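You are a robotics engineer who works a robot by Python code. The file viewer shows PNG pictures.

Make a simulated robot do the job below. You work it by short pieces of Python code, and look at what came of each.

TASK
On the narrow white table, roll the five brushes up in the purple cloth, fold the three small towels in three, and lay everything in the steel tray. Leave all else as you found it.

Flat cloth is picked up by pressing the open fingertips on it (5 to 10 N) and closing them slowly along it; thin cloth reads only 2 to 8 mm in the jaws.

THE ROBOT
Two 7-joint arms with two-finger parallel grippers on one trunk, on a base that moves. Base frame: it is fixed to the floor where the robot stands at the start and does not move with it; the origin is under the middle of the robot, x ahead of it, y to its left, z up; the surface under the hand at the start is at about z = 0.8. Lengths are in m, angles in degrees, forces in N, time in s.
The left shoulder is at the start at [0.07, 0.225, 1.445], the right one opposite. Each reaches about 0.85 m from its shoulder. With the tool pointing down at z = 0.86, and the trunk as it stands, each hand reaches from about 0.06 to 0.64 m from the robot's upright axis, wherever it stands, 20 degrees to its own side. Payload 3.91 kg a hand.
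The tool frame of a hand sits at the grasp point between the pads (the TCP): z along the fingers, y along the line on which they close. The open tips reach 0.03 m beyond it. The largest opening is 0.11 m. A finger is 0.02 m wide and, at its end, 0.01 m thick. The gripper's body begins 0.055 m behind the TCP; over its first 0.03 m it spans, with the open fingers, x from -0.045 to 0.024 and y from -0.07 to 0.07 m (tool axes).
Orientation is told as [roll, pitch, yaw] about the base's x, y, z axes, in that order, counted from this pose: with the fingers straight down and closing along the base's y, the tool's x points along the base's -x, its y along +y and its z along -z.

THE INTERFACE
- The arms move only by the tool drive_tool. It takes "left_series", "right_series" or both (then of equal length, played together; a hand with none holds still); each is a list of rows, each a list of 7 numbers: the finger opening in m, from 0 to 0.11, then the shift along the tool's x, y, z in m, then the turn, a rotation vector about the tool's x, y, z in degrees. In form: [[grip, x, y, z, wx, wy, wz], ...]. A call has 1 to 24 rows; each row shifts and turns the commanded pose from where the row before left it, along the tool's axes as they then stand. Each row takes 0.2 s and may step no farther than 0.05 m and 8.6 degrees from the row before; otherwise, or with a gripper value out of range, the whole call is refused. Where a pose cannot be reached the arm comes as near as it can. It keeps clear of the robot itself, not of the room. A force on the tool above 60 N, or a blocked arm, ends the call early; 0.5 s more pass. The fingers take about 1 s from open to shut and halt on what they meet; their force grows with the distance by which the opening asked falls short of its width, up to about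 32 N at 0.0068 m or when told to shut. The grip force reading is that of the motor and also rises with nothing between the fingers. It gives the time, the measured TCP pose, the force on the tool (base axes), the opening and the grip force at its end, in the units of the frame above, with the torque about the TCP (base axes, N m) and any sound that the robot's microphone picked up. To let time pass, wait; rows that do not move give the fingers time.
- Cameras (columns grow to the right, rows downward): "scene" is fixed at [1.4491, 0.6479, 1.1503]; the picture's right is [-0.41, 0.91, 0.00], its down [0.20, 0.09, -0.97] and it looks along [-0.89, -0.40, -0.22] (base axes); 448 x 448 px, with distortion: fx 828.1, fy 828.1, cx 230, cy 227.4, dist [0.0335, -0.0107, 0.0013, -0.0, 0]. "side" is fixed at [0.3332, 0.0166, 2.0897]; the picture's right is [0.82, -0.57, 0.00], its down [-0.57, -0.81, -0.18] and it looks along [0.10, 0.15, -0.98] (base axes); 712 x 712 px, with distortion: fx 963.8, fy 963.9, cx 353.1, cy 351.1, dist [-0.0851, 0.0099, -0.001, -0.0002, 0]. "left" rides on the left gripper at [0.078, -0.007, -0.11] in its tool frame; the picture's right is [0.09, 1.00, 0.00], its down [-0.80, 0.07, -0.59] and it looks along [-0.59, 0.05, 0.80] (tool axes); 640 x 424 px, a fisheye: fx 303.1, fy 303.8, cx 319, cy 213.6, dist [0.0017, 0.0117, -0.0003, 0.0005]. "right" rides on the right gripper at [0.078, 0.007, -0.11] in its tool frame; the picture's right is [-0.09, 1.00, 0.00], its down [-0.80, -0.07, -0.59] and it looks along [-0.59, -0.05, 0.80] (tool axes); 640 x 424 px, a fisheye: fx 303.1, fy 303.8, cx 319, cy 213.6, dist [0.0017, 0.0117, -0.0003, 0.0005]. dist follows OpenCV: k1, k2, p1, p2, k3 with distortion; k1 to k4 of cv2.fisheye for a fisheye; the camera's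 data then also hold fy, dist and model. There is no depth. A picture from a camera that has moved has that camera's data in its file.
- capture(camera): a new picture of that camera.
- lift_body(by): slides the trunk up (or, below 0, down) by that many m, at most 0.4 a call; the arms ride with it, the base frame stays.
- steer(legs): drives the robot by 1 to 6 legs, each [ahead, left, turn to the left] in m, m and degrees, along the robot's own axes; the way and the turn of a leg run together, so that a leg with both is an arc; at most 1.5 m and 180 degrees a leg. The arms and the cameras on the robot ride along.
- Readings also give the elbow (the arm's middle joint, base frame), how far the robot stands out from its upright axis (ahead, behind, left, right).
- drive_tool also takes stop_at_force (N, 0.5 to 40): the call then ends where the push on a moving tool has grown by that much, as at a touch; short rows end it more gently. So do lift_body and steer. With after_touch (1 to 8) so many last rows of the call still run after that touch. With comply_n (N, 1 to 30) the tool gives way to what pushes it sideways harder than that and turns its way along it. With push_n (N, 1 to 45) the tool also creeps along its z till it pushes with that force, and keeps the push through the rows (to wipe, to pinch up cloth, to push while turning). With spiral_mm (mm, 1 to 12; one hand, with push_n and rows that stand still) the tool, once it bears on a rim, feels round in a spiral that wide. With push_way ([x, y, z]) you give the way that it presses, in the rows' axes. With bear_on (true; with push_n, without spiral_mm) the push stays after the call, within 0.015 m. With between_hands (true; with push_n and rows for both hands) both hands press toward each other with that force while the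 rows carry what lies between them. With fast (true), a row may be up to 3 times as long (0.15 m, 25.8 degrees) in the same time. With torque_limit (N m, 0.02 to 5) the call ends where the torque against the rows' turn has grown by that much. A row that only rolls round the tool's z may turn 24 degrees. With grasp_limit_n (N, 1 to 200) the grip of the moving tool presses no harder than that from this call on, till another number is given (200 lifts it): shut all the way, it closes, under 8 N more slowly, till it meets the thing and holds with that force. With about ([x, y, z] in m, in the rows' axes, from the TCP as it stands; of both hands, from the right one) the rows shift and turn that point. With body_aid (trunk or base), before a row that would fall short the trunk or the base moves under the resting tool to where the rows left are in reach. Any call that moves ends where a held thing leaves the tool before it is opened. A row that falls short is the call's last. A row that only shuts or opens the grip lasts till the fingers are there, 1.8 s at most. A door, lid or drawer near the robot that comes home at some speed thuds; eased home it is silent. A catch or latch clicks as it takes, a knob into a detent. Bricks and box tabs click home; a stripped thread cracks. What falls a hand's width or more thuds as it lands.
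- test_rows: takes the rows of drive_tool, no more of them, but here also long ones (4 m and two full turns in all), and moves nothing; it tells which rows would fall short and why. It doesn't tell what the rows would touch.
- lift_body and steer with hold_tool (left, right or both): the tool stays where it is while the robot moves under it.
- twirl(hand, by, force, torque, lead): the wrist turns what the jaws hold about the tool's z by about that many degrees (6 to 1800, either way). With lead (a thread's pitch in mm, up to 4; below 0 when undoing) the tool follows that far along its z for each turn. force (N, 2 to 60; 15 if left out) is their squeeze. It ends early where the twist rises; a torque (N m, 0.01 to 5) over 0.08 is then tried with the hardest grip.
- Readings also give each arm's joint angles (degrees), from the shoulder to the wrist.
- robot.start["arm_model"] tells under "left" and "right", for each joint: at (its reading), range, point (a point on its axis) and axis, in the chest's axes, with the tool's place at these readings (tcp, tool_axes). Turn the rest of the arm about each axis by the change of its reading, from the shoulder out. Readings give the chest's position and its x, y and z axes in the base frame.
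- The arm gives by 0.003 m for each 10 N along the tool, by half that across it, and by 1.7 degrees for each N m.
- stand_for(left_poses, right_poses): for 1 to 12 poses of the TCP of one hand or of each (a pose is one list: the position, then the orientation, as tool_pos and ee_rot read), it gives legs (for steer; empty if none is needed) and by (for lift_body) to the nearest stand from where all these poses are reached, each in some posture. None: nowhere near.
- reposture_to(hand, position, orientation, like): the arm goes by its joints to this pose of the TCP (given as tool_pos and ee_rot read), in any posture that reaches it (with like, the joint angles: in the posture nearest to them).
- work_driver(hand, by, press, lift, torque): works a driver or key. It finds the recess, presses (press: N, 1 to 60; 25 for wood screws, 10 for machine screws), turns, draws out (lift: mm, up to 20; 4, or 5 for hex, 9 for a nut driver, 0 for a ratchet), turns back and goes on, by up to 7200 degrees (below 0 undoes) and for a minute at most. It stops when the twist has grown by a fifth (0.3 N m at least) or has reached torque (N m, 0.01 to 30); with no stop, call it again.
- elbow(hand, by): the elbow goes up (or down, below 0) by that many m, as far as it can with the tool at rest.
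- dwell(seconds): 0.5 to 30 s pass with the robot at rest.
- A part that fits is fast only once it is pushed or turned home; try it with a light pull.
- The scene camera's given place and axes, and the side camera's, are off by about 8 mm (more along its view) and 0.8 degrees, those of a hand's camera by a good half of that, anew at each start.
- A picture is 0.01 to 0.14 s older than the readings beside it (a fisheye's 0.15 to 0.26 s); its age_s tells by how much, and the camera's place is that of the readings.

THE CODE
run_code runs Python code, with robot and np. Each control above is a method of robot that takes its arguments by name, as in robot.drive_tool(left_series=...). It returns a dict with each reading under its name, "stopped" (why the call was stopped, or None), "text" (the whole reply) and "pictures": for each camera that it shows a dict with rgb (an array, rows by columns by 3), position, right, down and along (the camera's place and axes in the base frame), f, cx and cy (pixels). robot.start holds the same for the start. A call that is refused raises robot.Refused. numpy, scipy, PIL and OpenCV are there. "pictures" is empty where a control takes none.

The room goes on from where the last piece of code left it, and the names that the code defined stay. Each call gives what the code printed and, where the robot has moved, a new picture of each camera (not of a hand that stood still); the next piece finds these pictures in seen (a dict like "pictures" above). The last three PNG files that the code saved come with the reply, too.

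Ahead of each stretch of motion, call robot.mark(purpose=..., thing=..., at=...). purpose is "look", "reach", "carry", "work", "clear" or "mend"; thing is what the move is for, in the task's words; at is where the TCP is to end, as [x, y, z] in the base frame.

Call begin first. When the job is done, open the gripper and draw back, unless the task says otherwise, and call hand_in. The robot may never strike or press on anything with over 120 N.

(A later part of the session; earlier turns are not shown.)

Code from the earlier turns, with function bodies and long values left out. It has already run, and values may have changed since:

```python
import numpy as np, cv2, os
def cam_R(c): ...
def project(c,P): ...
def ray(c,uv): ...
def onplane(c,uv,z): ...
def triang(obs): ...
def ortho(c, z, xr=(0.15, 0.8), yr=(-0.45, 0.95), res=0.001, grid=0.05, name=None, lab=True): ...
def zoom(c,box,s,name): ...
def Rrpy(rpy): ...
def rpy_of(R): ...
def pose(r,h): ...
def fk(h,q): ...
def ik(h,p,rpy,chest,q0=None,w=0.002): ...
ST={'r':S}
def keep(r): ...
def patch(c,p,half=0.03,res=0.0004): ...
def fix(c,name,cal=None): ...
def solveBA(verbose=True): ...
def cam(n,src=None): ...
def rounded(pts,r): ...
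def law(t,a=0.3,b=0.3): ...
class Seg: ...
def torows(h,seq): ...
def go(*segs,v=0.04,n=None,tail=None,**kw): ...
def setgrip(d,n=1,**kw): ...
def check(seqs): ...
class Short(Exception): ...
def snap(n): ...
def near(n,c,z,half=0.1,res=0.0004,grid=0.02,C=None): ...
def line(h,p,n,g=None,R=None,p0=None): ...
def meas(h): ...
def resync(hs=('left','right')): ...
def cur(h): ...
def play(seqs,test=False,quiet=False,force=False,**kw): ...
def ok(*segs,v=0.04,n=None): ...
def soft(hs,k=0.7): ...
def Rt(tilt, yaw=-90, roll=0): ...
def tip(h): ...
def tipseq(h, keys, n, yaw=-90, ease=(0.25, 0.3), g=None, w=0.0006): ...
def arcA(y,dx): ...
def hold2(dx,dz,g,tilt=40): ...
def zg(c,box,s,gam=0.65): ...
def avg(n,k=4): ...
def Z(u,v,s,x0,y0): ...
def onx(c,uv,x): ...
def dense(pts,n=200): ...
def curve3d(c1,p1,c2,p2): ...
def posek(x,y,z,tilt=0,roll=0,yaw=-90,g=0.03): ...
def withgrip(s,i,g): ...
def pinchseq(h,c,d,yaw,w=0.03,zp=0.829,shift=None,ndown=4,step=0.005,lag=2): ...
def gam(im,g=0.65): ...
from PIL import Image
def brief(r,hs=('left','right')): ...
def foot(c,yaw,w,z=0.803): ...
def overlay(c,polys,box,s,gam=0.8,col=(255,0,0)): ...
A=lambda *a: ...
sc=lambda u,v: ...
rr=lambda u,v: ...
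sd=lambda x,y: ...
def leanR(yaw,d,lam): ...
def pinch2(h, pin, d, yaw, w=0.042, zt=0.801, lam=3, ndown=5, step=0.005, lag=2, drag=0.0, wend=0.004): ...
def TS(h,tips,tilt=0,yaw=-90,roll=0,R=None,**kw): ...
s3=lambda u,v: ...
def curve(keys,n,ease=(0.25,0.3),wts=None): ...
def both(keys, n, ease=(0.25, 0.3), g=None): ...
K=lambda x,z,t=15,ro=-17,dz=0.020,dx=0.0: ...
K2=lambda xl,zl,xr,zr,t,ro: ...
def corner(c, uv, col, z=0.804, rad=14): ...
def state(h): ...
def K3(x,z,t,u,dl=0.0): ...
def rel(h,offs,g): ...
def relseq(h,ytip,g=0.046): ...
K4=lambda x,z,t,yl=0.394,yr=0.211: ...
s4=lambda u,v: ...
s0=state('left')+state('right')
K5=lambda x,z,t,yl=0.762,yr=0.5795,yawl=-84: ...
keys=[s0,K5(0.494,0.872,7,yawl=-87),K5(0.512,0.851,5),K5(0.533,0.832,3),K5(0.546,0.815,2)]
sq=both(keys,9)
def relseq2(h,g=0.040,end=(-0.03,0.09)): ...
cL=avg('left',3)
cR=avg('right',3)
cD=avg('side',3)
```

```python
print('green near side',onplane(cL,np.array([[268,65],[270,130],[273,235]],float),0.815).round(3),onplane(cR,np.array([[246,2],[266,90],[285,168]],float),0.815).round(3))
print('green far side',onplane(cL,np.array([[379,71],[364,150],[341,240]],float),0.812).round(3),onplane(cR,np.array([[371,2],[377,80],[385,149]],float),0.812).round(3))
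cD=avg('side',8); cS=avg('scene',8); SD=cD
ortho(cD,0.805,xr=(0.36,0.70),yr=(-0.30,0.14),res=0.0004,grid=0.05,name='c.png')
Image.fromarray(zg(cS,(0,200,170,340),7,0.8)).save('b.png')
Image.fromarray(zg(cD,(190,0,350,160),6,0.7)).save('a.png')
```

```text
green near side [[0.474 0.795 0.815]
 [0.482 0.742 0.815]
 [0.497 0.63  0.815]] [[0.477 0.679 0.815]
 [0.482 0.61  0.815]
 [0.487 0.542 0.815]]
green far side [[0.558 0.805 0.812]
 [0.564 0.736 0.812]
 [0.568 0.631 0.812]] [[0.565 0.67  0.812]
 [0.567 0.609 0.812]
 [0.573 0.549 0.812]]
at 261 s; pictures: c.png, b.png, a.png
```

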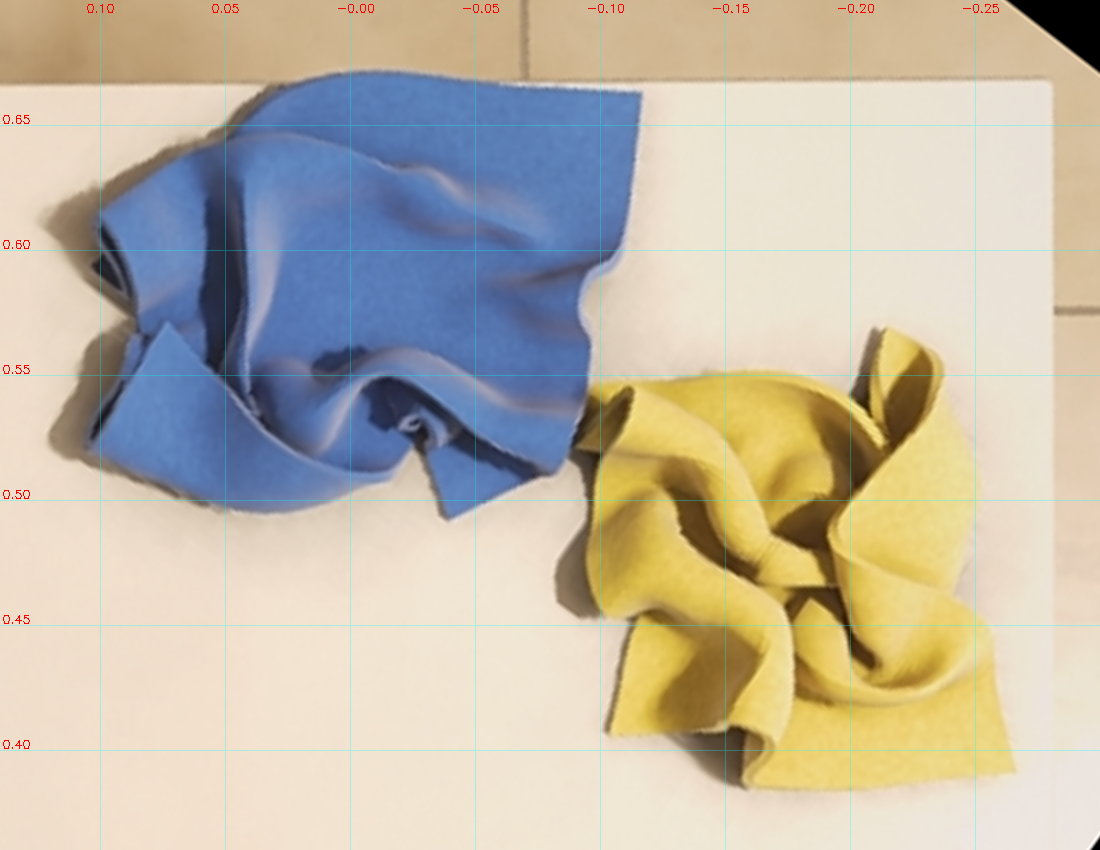

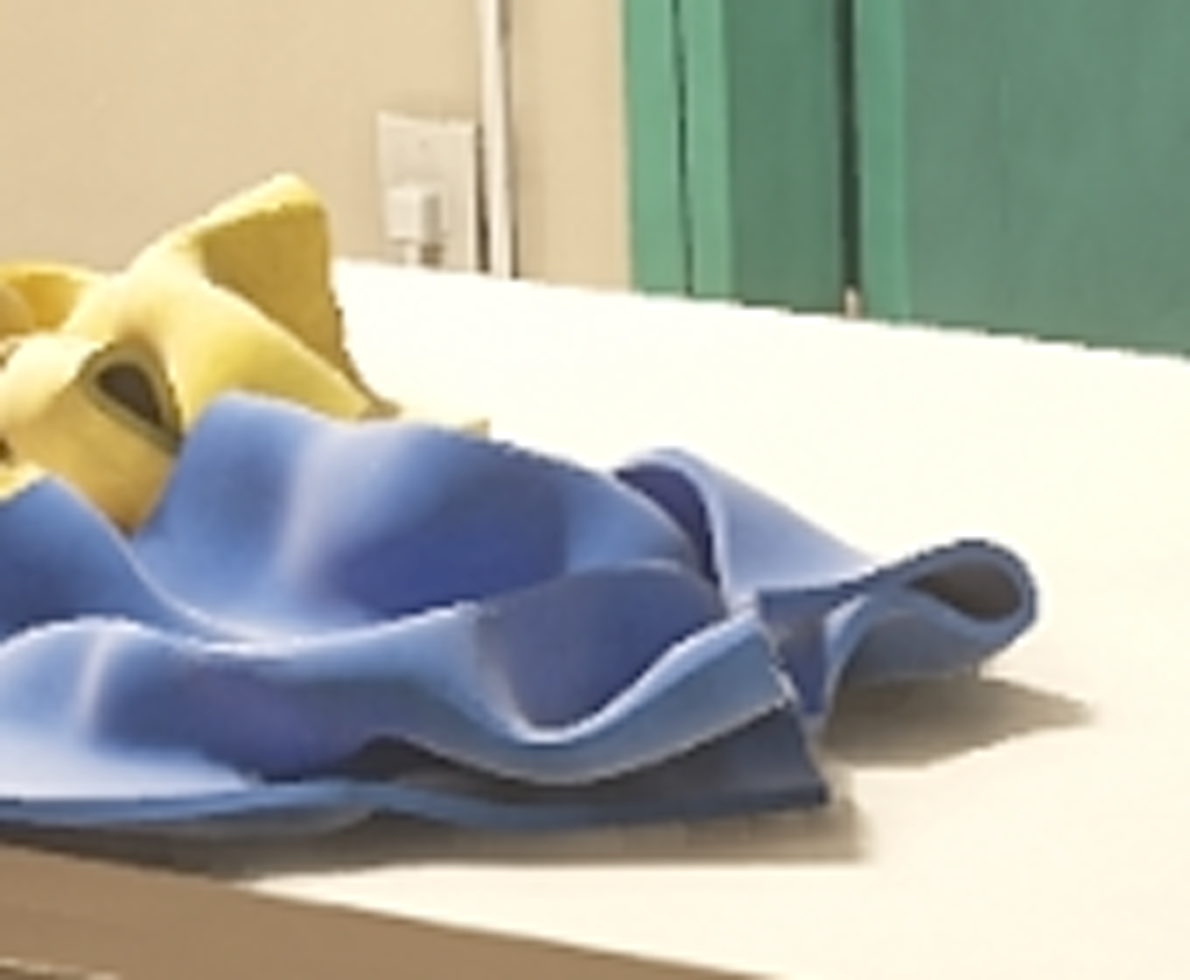

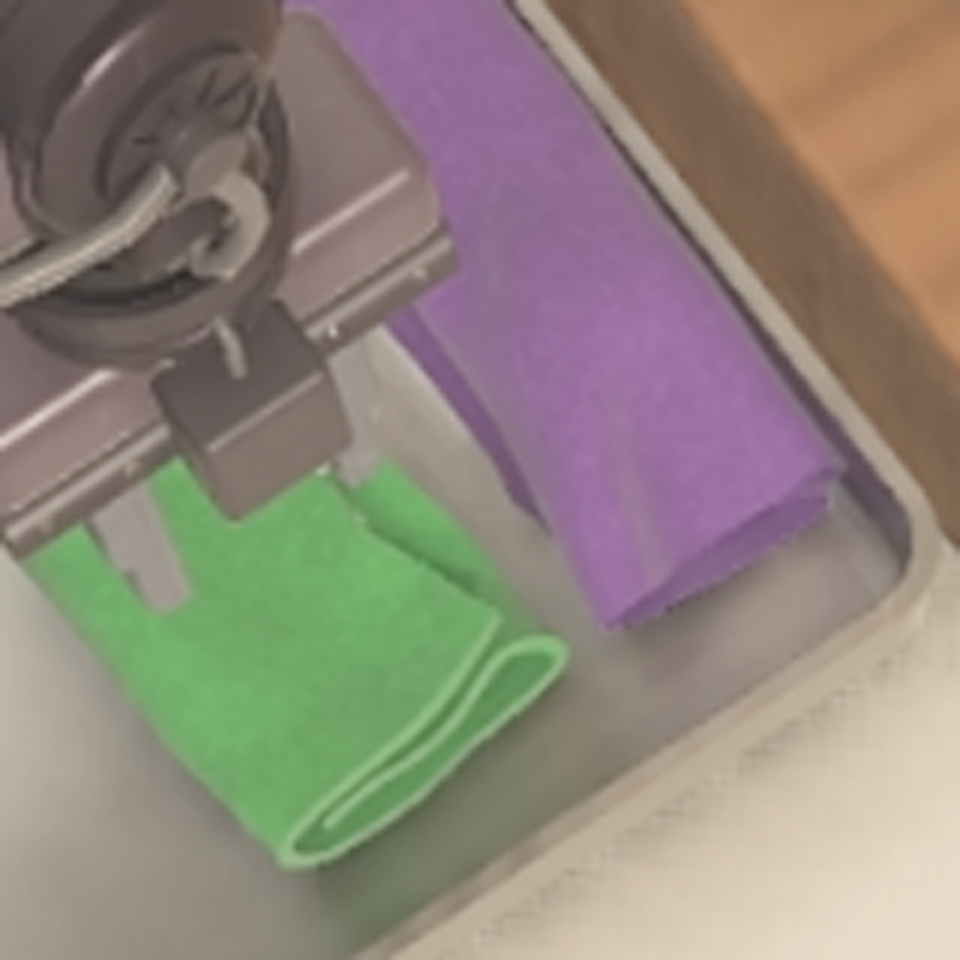

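```python
robot.mark(purpose='reach',thing='yellow towel corner',at=[0.413,-0.113,0.885])
r=keep(robot.steer(legs=[[-0.008,-0.735,0.0]])); resync(); brief(r)
dY1=np.array([0.65,-0.76]); dY1/=np.linalg.norm(dY1)
sL=Seg('left',[[0.44,-0.07,0.925],[0.412,-0.112,0.885]],rpy=[0,0,-139],grip=0.042)
sR=Seg('right',[[0.43,-0.29,0.925],[0.385,-0.32,0.905]],rpy=[0,0,-42],grip=0.042)
print(ok(sL,sR))
r=go(sL,sR,v=0.04)
cL=avg('left',4); cR=avg('right',3)
Image.fromarray(zg(cL,(180,30,480,260),4,1.2)).save('a.png')
```

```text
L [0.5122 0.0473 0.9347] [2.1, -0.4, -82.9] F [-2.0, -0.5, -3.2] w 0.0401 gf 0.0 q [ 13  -4 -19  76   8 -88 -73]
R [ 0.5166 -0.1342  0.9356] [2.1, -0.1, -88.8] F [0.6, -0.8, 1.6] w 0.0398 gf 0.1 q [ 13  -4 -19  77  11 -88  98]
 t 265.1 stopped None base [0.0071, -0.0555, 1.2] chest z 1.4352
(True, 9, 'every row is in reach')
L [ 0.4116 -0.1131  0.8845] [-0.1, 0.2, -138.9] F [0.5, 0.1, -3.5] w 0.0431 gf 0.1 q [ 12  -7 -41  67 -15 -81 -84]
R [ 0.3848 -0.3205  0.9045] [0.2, 0.2, -42.0] F [0.8, -0.4, 1.4] w 0.0428 gf 0.1 q [-13  -2  13 100 -20 -86  49]
 t 268.4 stopped None base [0.0071, -0.0557, 1.2] chest z 1.4353
   miss left [-0.4 -1.1 -0.5]
   miss right [-0.2 -0.5 -0.5]
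at 268 s; pictures: scene, right, left, side, a.png
```

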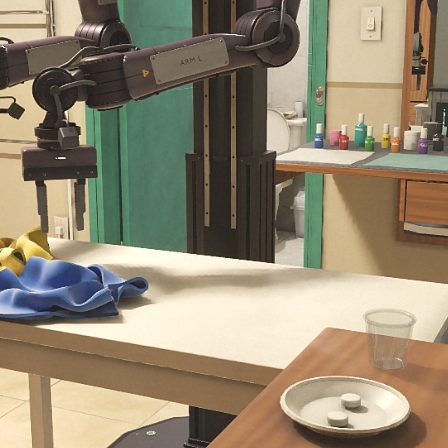

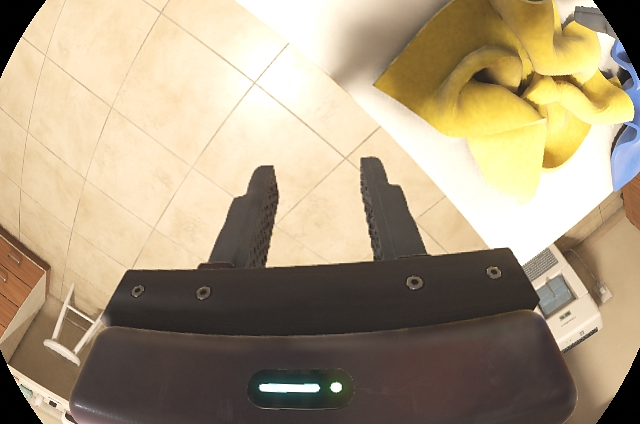

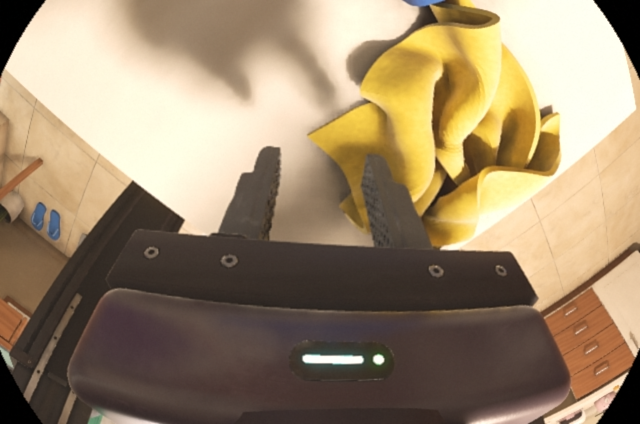

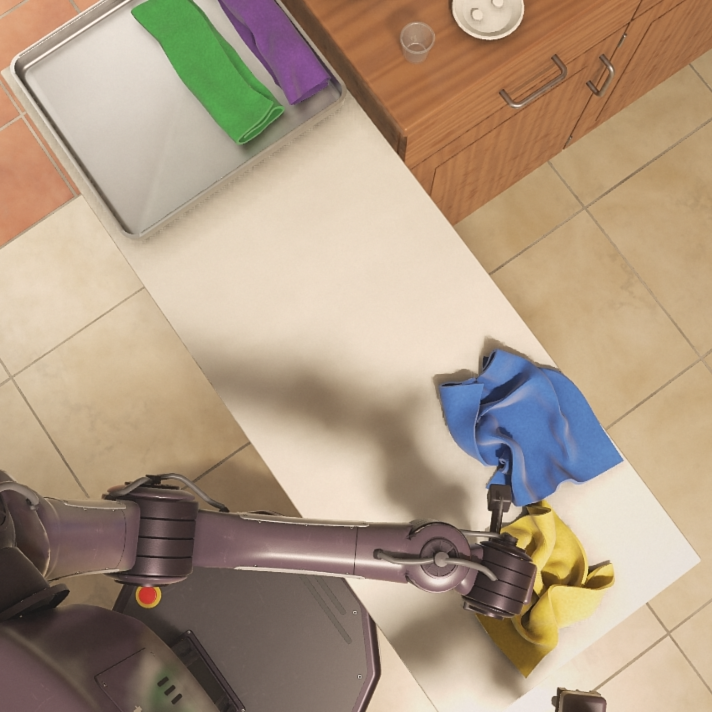

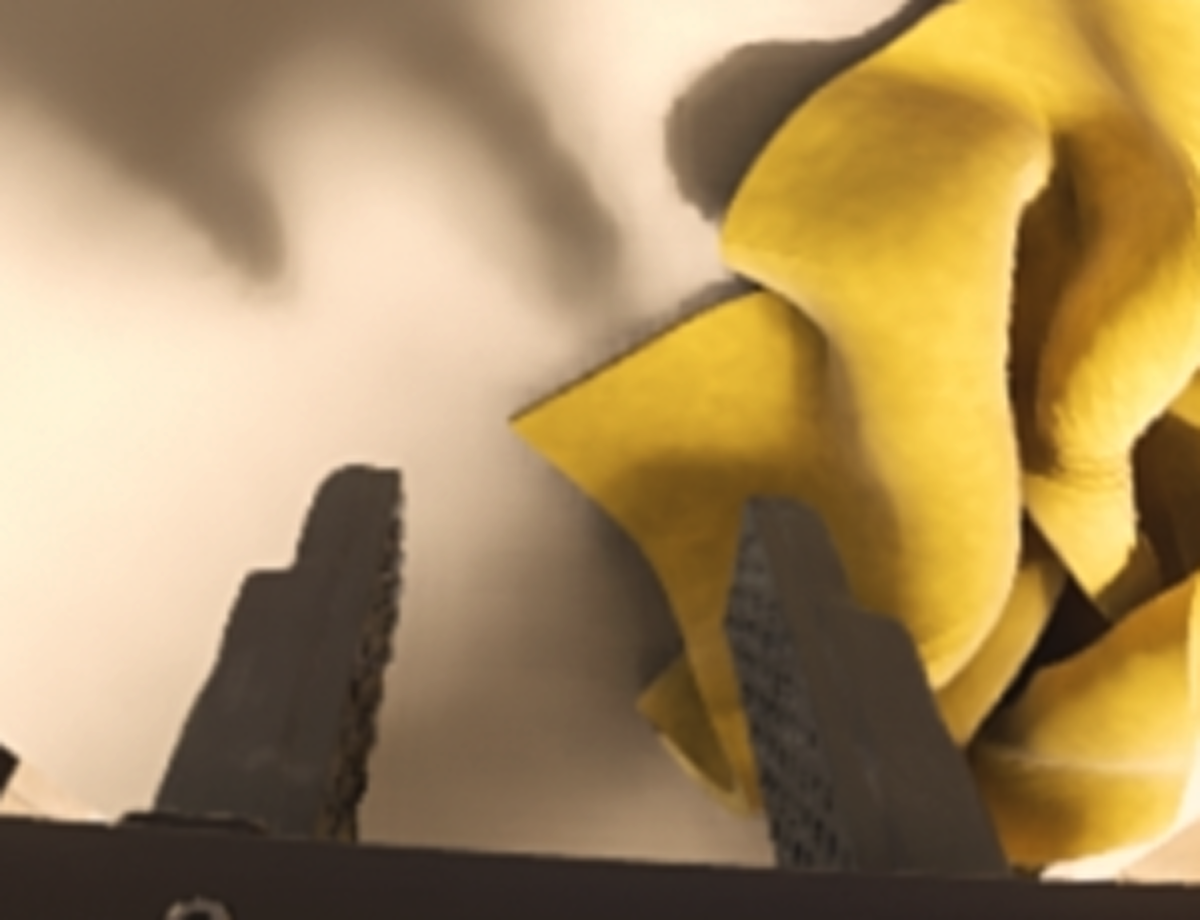

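```python
print('left',onplane(cL,A(306.6,134.7),0.804),'side',onplane(SD,A(461,567),0.804))
print('Y2 right',onplane(cR,A(372,85),0.804),'side',onplane(SD,A(527,678),0.804))
p,e=meas('left'); R=Rrpy(e); w=ST['r']['left_gripper_width']
P=[np.array([p+R@[a,s*w/2,b] for a,b in [(.01,-.05),(.01,.03),(-.01,.03),(-.01,-.05)]]) for s in (-1,1)]
pinY=np.array([0.4055,-0.1045])+0.032*dY1
Image.fromarray(overlay(cL,P+foot(pinY-0.021*dY1,-139,0.042),np.array((220,60,460,240)),5,gam=0.9)).save('a.png')
```

```text
left [[ 0.4024109  -0.10752802  0.804     ]] side [[ 0.40565183 -0.10455126  0.804     ]]
Y2 right [[ 0.38832573 -0.27036048  0.804     ]] side [[ 0.39258505 -0.26791554  0.804     ]]
at 268 s; pictures: a.png
```

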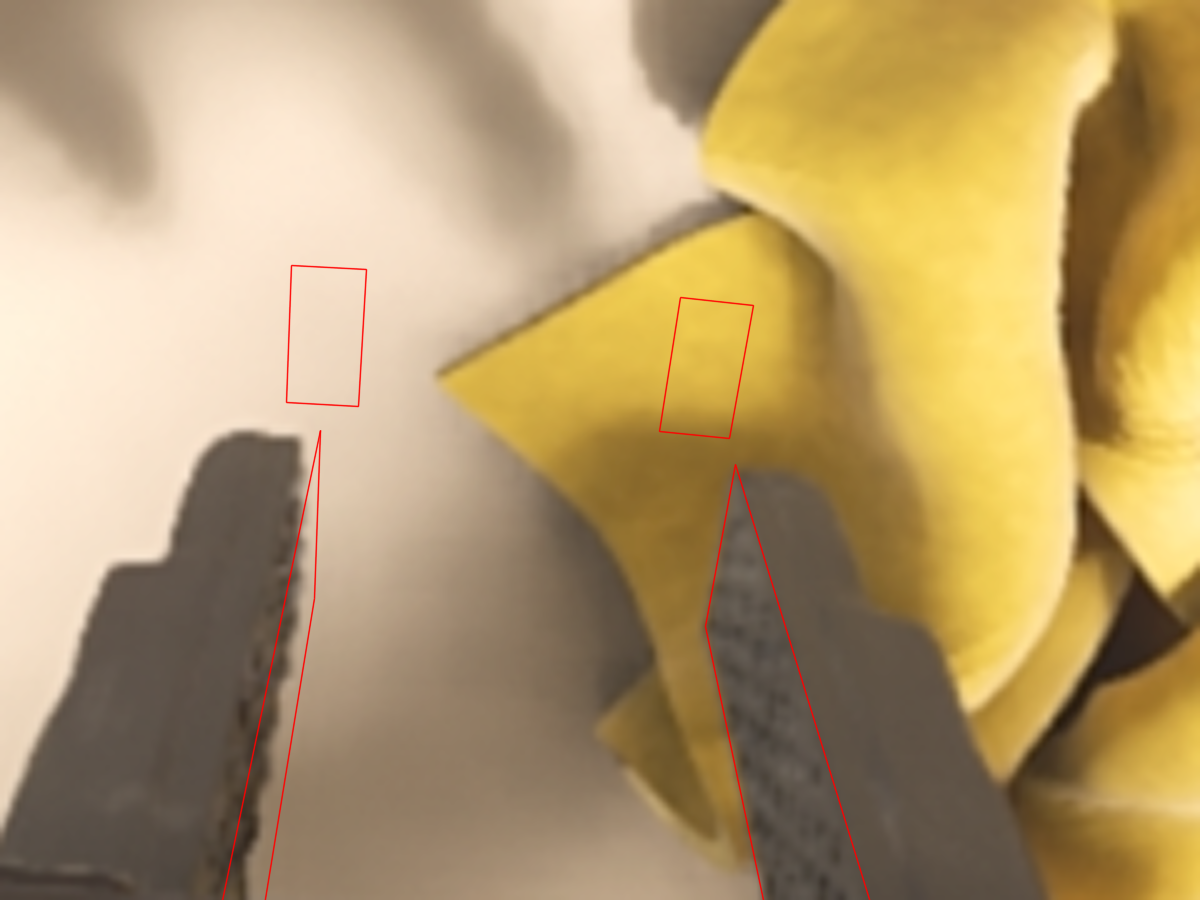

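```python
pinY=np.array([0.4028,-0.1072])+0.031*dY1
robot.mark(purpose='reach',thing='yellow towel corner',at=[*pinY,0.831])
r=play({'left':pinch2('left',pinY,dY1,-139.5,w=0.040,zt=0.8003,lam=4,ndown=5)})
cL=avg('left',3)
Image.fromarray(zg(cL,(180,30,480,260),4,1.0)).save('a.png')
```

```text
L [ 0.421  -0.1283  0.8334] [4.0, 0.1, -139.6] F [-3.1, 1.9, 7.5] w 0.0027 gf 32.0 q [ 24  -7 -52  49 -32 -61 -60]
 t 272.9 stopped None base [0.0071, -0.0557, 1.2] chest z 1.4354
   miss left [ 0.7 -0.6  3.3]
at 273 s; pictures: scene, left, side, a.png
```

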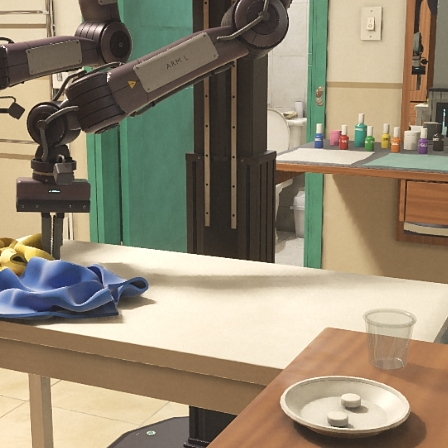

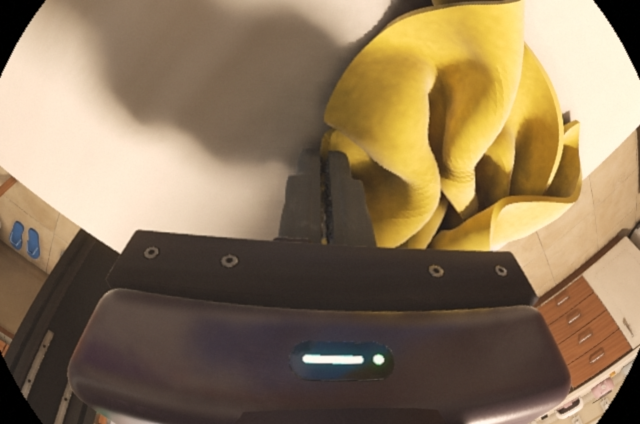

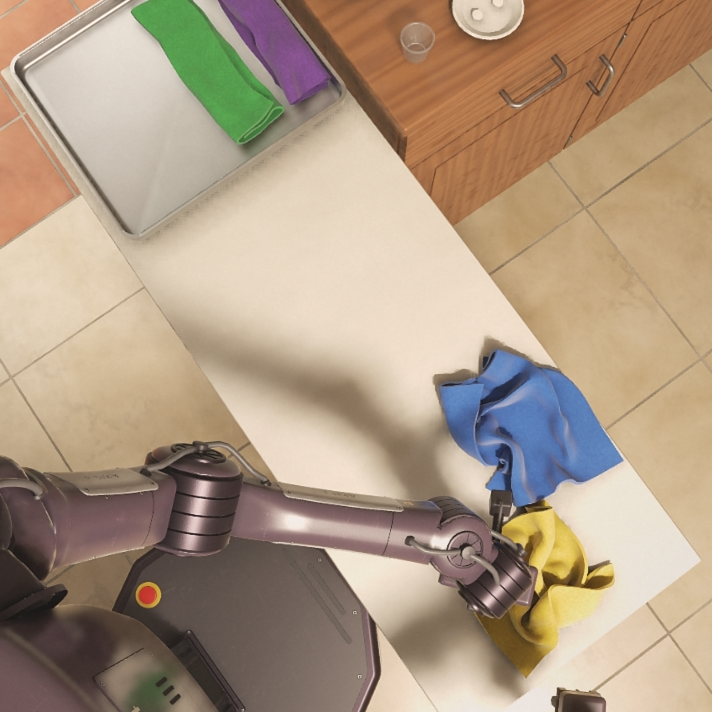

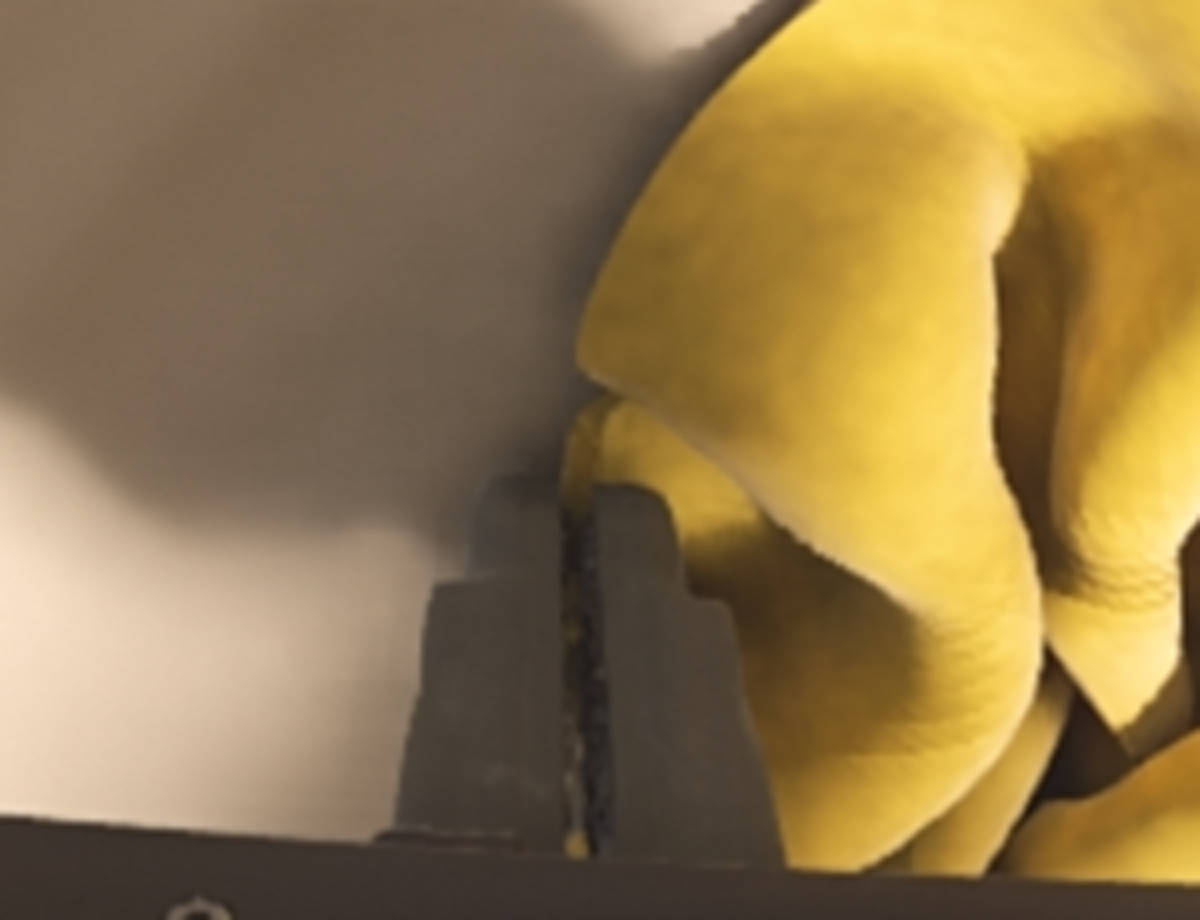

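```python
soft(['left'])
robot.mark(purpose='reach',thing='yellow towel second corner',at=[0.397,-0.261,0.875])
sL=Seg('left',[[0.415,-0.112,0.865],[0.41,-0.06,0.885]],rpy=[0,0,-115],r=0.03)
sR=Seg('right',[[0.396,-0.262,0.878]],rpy=[0,0,-42],grip=0.040)
print(ok(sL,sR,v=0.025))
r=go(sL,sR,v=0.025)
cL=avg('left',3); cR=avg('right',4)
Image.fromarray(zg(cR,(180,30,480,260),4,1.0)).save('a.png')
```

```text
(True, 5, 'every row is in reach')
L [ 0.4091 -0.06    0.8833] [-0.1, -0.1, -115.3] F [0.3, -1.2, -1.8] w 0.0026 gf 31.9 q [ 11  -1 -35  73 -37 -80 -45]
R [ 0.3953 -0.263   0.8782] [0.2, 0.2, -42.1] F [1.5, -0.9, 1.1] w 0.0398 gf 0.0 q [-12   2   1  94 -14 -82  56]
 t 274.4 stopped None base [0.0071, -0.0557, 1.2] chest z 1.4354
   miss left [-0.9  0.  -1.7]
   miss right [-0.7 -1.   0.2]
at 274 s; pictures: scene, right, left, side, a.png
```

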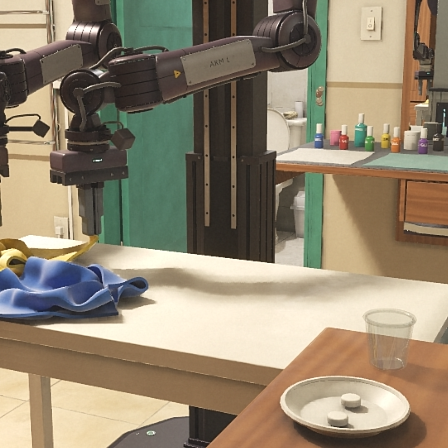

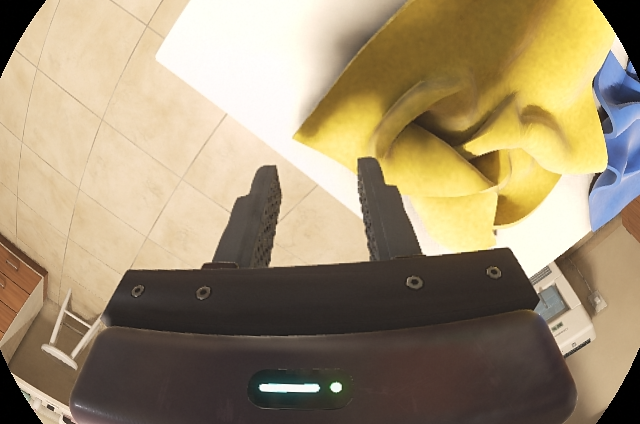

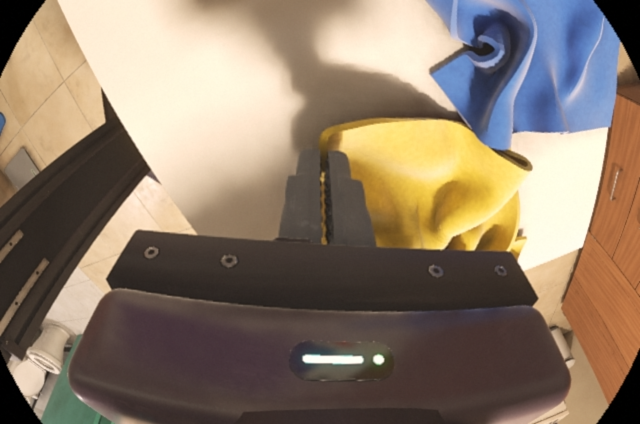

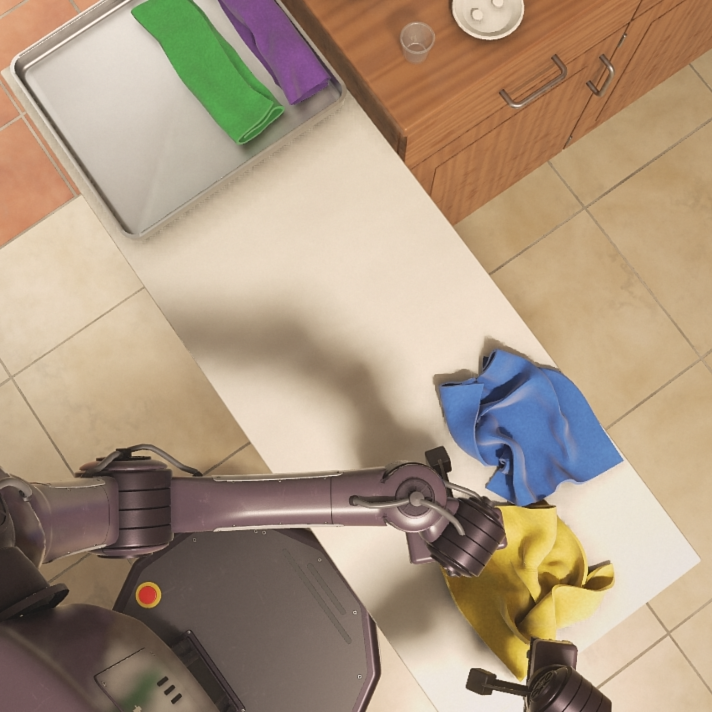

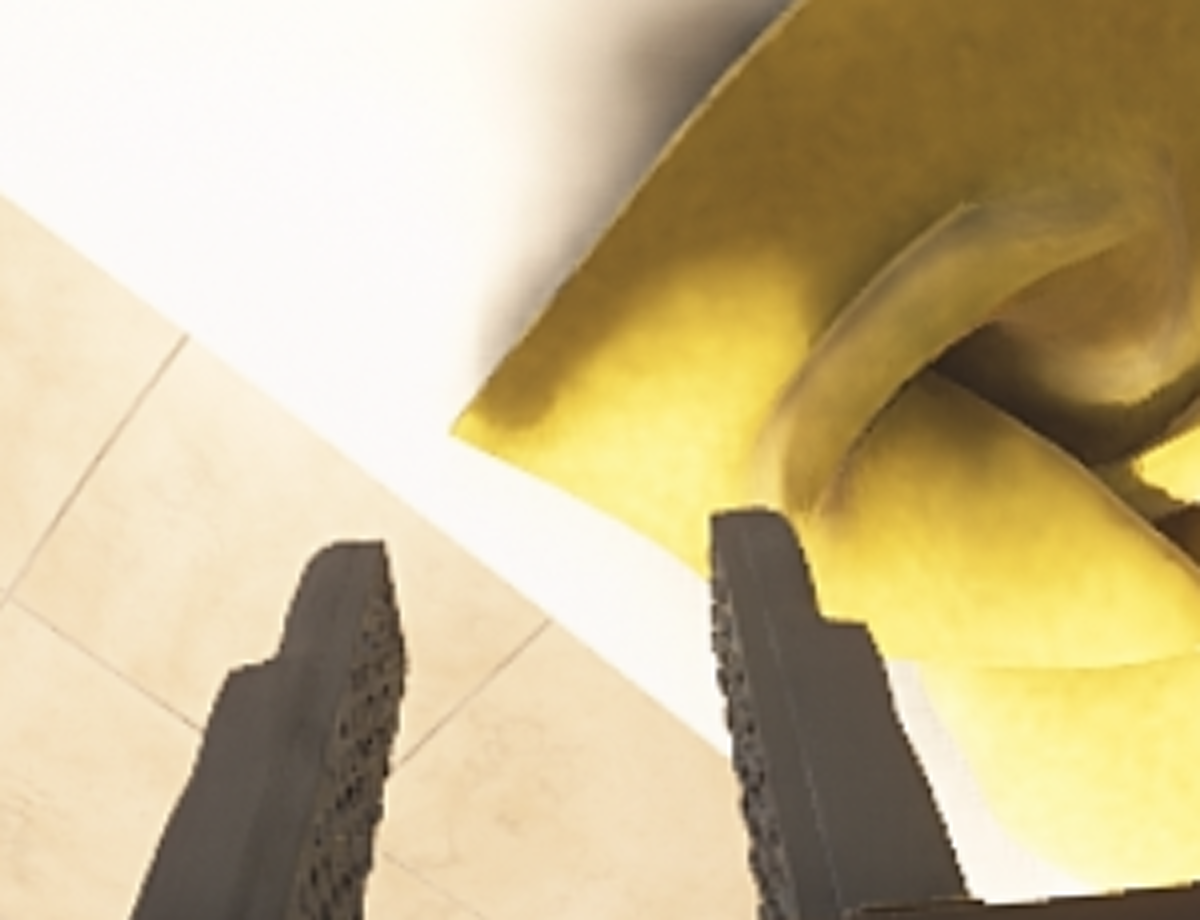

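```python
t2=onplane(cR,A(292,137.8),0.804)[0][:2]; print(t2, onplane(cR,np.array([[355,174],[335,85]],float),0.804).round(3))
yaw=-42; dY2=np.array([-np.sin(np.radians(yaw)),np.cos(np.radians(yaw))])
pin=t2+0.031*dY2
robot.mark(purpose='reach',thing='yellow towel second corner',at=[*pin,0.831])
r=play({'right':pinch2('right',pin,dY2,yaw,w=0.040,zt=0.8006,lam=3.5,ndown=4)})
cR=avg('right',3)
Image.fromarray(zg(cR,(180,30,480,260),4,1.0)).save('a.png')
```

```text
[ 0.3796088  -0.27082057] [[ 0.429 -0.262  0.804]
 [ 0.376 -0.227  0.804]]
R [ 0.3976 -0.2518  0.833 ] [3.9, -0.2, -41.9] F [-1.7, -2.7, 8.6] w 0.0029 gf 32.2 q [-10   2   0  85 -15 -71  58]
 t 283.0 stopped None base [0.007, -0.0557, 1.2] chest z 1.4349
   miss right [-0.2 -1.2  2.6]
at 283 s; pictures: scene, right, side, a.png
```

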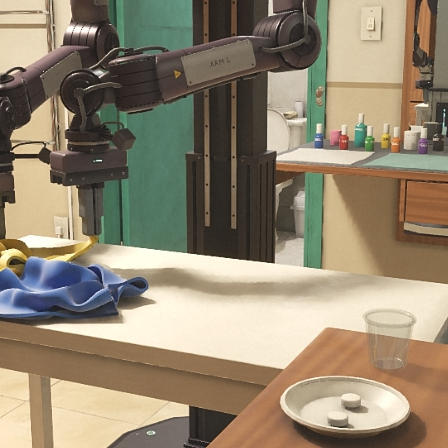

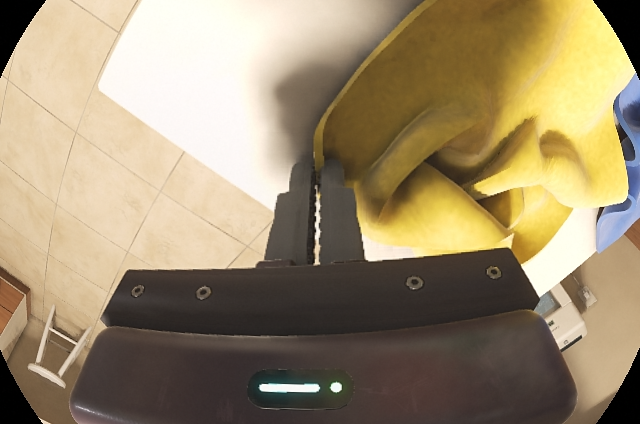

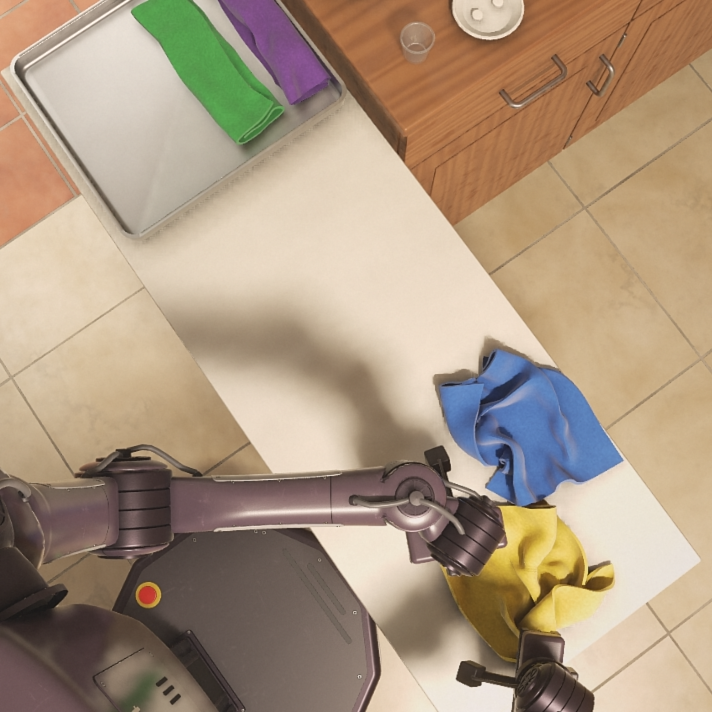

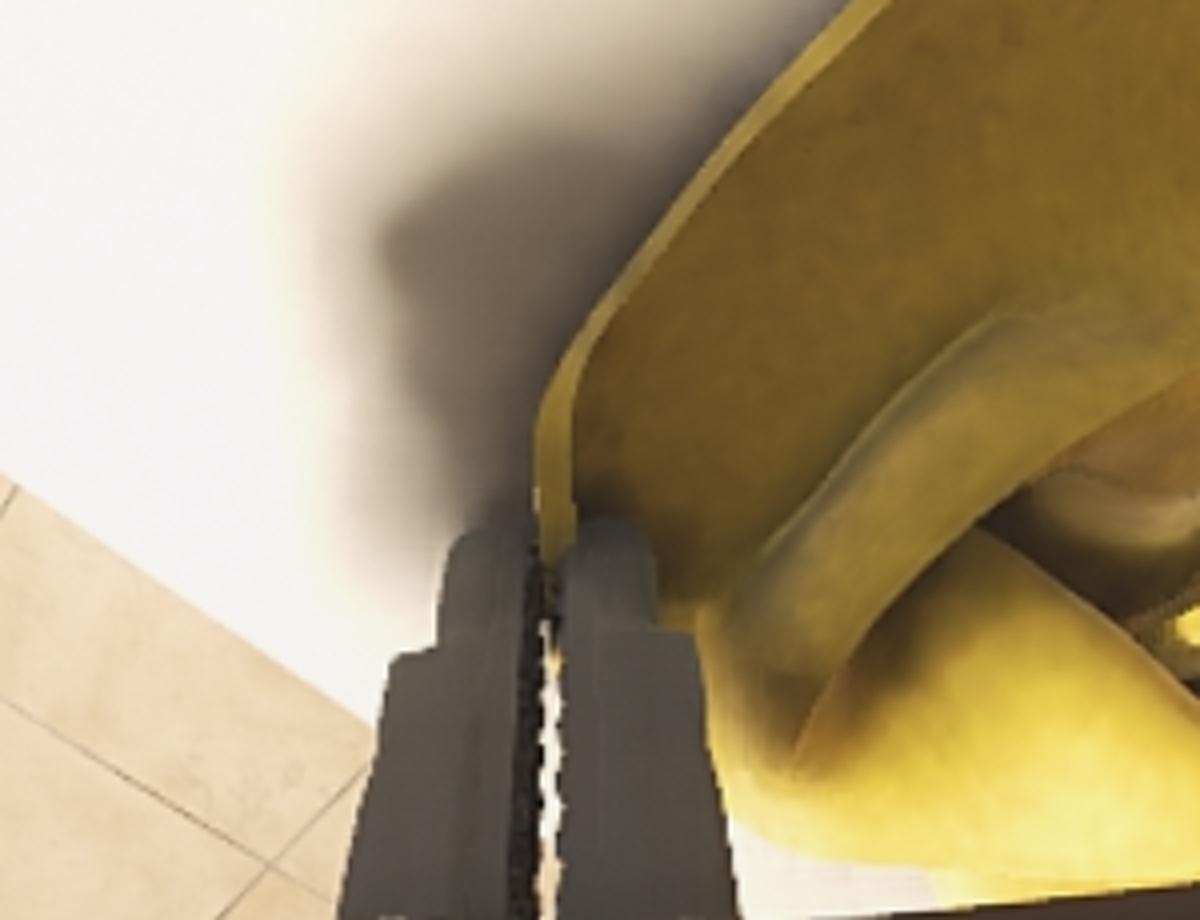

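```python
soft(['right'])
robot.mark(purpose='carry',thing='yellow towel',at=[0.39,-0.06,1.11])
s0=state('left')+state('right'); print(np.round(s0,3).tolist())
keys=[s0,[0.405,-0.052,0.885,3,0,-110, 0.40,-0.250,0.870,4,2,-50],[0.40,-0.025,0.99,10,-3,-100, 0.40,-0.225,0.99,10,3,-65],[0.40,0.04,1.085,18,-5,-94, 0.40,-0.16,1.085,18,5,-78]]
sq=both(keys,14); print(check(sq))
r=play(sq)
cS=avg('scene',4); cL=avg('left',3); cR=avg('right',3)
Image.fromarray(zg(cS,(0,0,300,320),3,0.8)).save('b.png')
```

```text
[0.41, -0.06, 0.855, 0.0, 0.0, -115.0, 0.399, -0.25, 0.802, 2.514, 2.673, -41.896]
every row is in reach
L [0.3901 0.0419 1.1107] [18.0, -3.6, -93.9] F [0.8, -0.4, -4.9] w 0.0025 gf 32.4 q [ -13   -6  -13  129  -37 -102  -49]
R [ 0.3906 -0.1627  1.1111] [18.3, 1.2, -78.6] F [0.7, -1.0, 1.1] w 0.0026 gf 31.6 q [ -13    8  -20  133    0 -100  102]
 t 287.0 stopped None base [0.0071, -0.0557, 1.2] chest z 1.4347
   miss left [-0.6 -0.6 -2.7]
   miss right [-0.1 -0.2 -2.3]
at 290 s; pictures: scene, right, left, side, b.png
```

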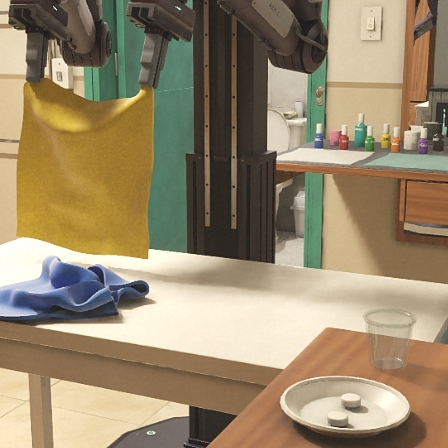

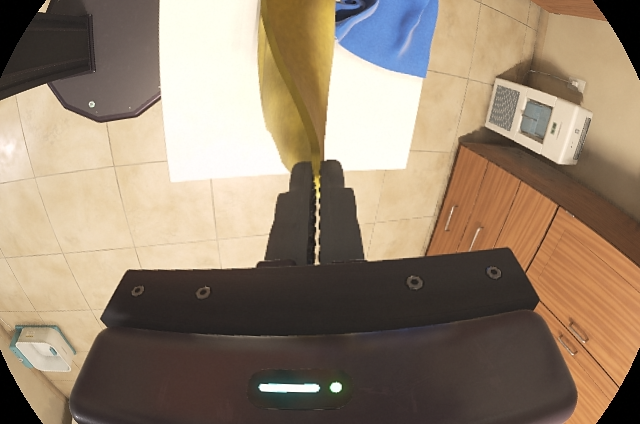

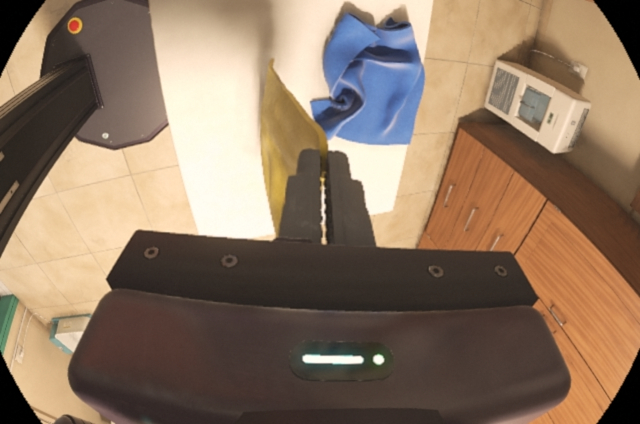

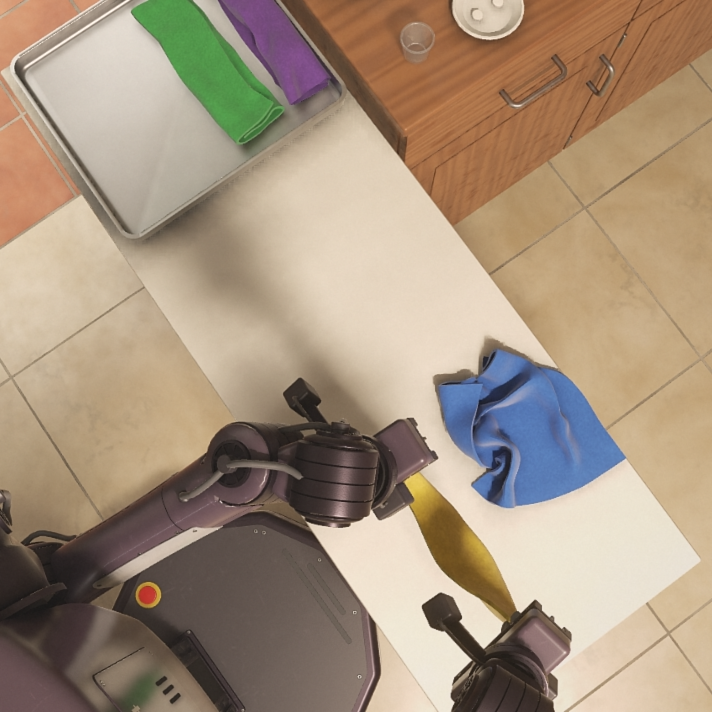

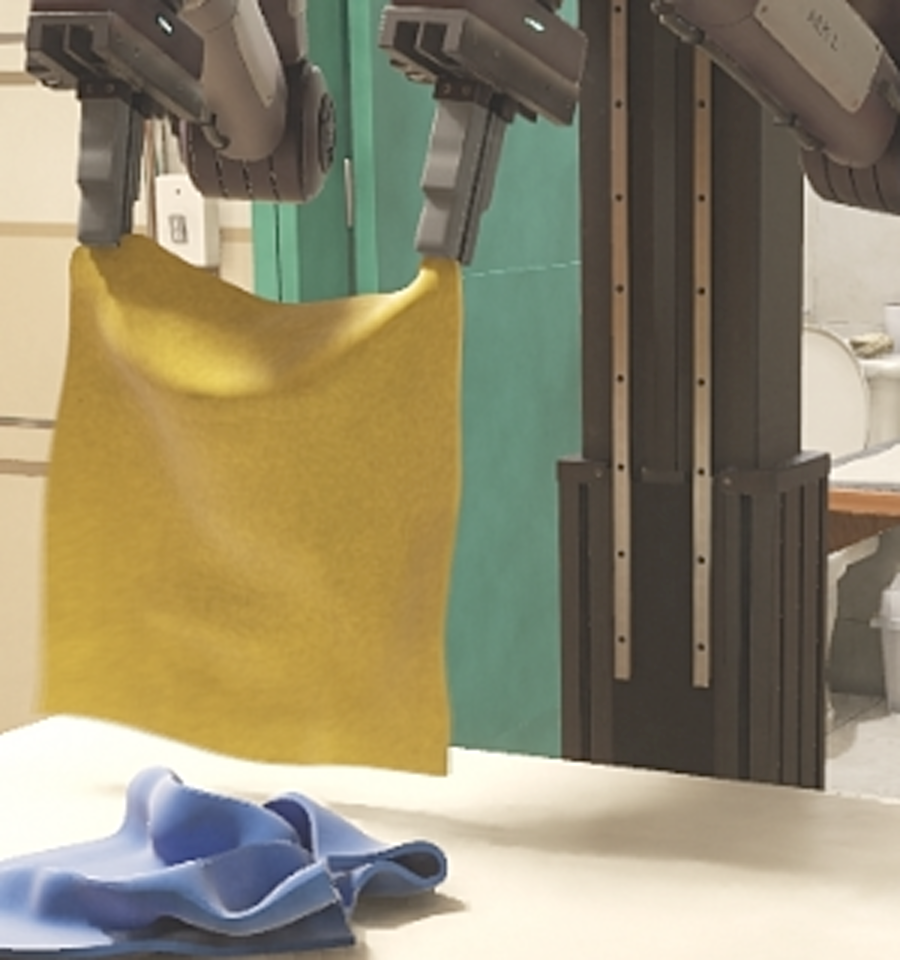

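```python
cS=avg('scene',6); cL=avg('left',4); cR=avg('right',4)
s3=lambda u,v: A((u+.5)/3-.5,(v+.5)/3-.5)
print('BL',triang([(cS,s3(446,776)),(cL,A(273,58))]))
for x in (0.38,0.39,0.40):
    print(x,[onx(cS,s3(*uv),x)[0].round(3).tolist() for uv in [(38,716),(150,740),(250,764),(446,776)]])
print([onx(cS,s3(*uv),0.40)[0].round(3).tolist() for uv in [(72,250),(130,234),(290,303),(400,288),(460,262)]])
print(np.round(state('left'),3),np.round(state('right'),3))
Image.fromarray(np.hstack([zg(cL,(220,0,400,260),4,0.7),zg(cR,(220,0,400,260),4,0.7)])).save('a.png')
```

```text
BL (array([0.4187557 , 0.04398543, 0.82714762]), [0.0019197155050543042, 0.0019197155050543484])
0.38 [[0.38, -0.236, 0.818], [0.38, -0.161, 0.813], [0.38, -0.097, 0.807], [0.38, 0.024, 0.815]]
0.39 [[0.39, -0.228, 0.821], [0.39, -0.154, 0.816], [0.39, -0.09, 0.81], [0.39, 0.029, 0.818]]
0.4 [[0.4, -0.22, 0.824], [0.4, -0.146, 0.819], [0.4, -0.083, 0.813], [0.4, 0.035, 0.821]]
[[0.4, -0.182, 1.076], [0.4, -0.145, 1.085], [0.4, -0.05, 1.054], [0.4, 0.014, 1.064], [0.4, 0.047, 1.077]]
[ 4.000e-01  4.000e-02  1.085e+00  1.800e+01 -5.000e+00 -9.400e+01] [  0.4    -0.16    1.085  18.      5.    -78.   ]
at 290 s; pictures: a.png
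```

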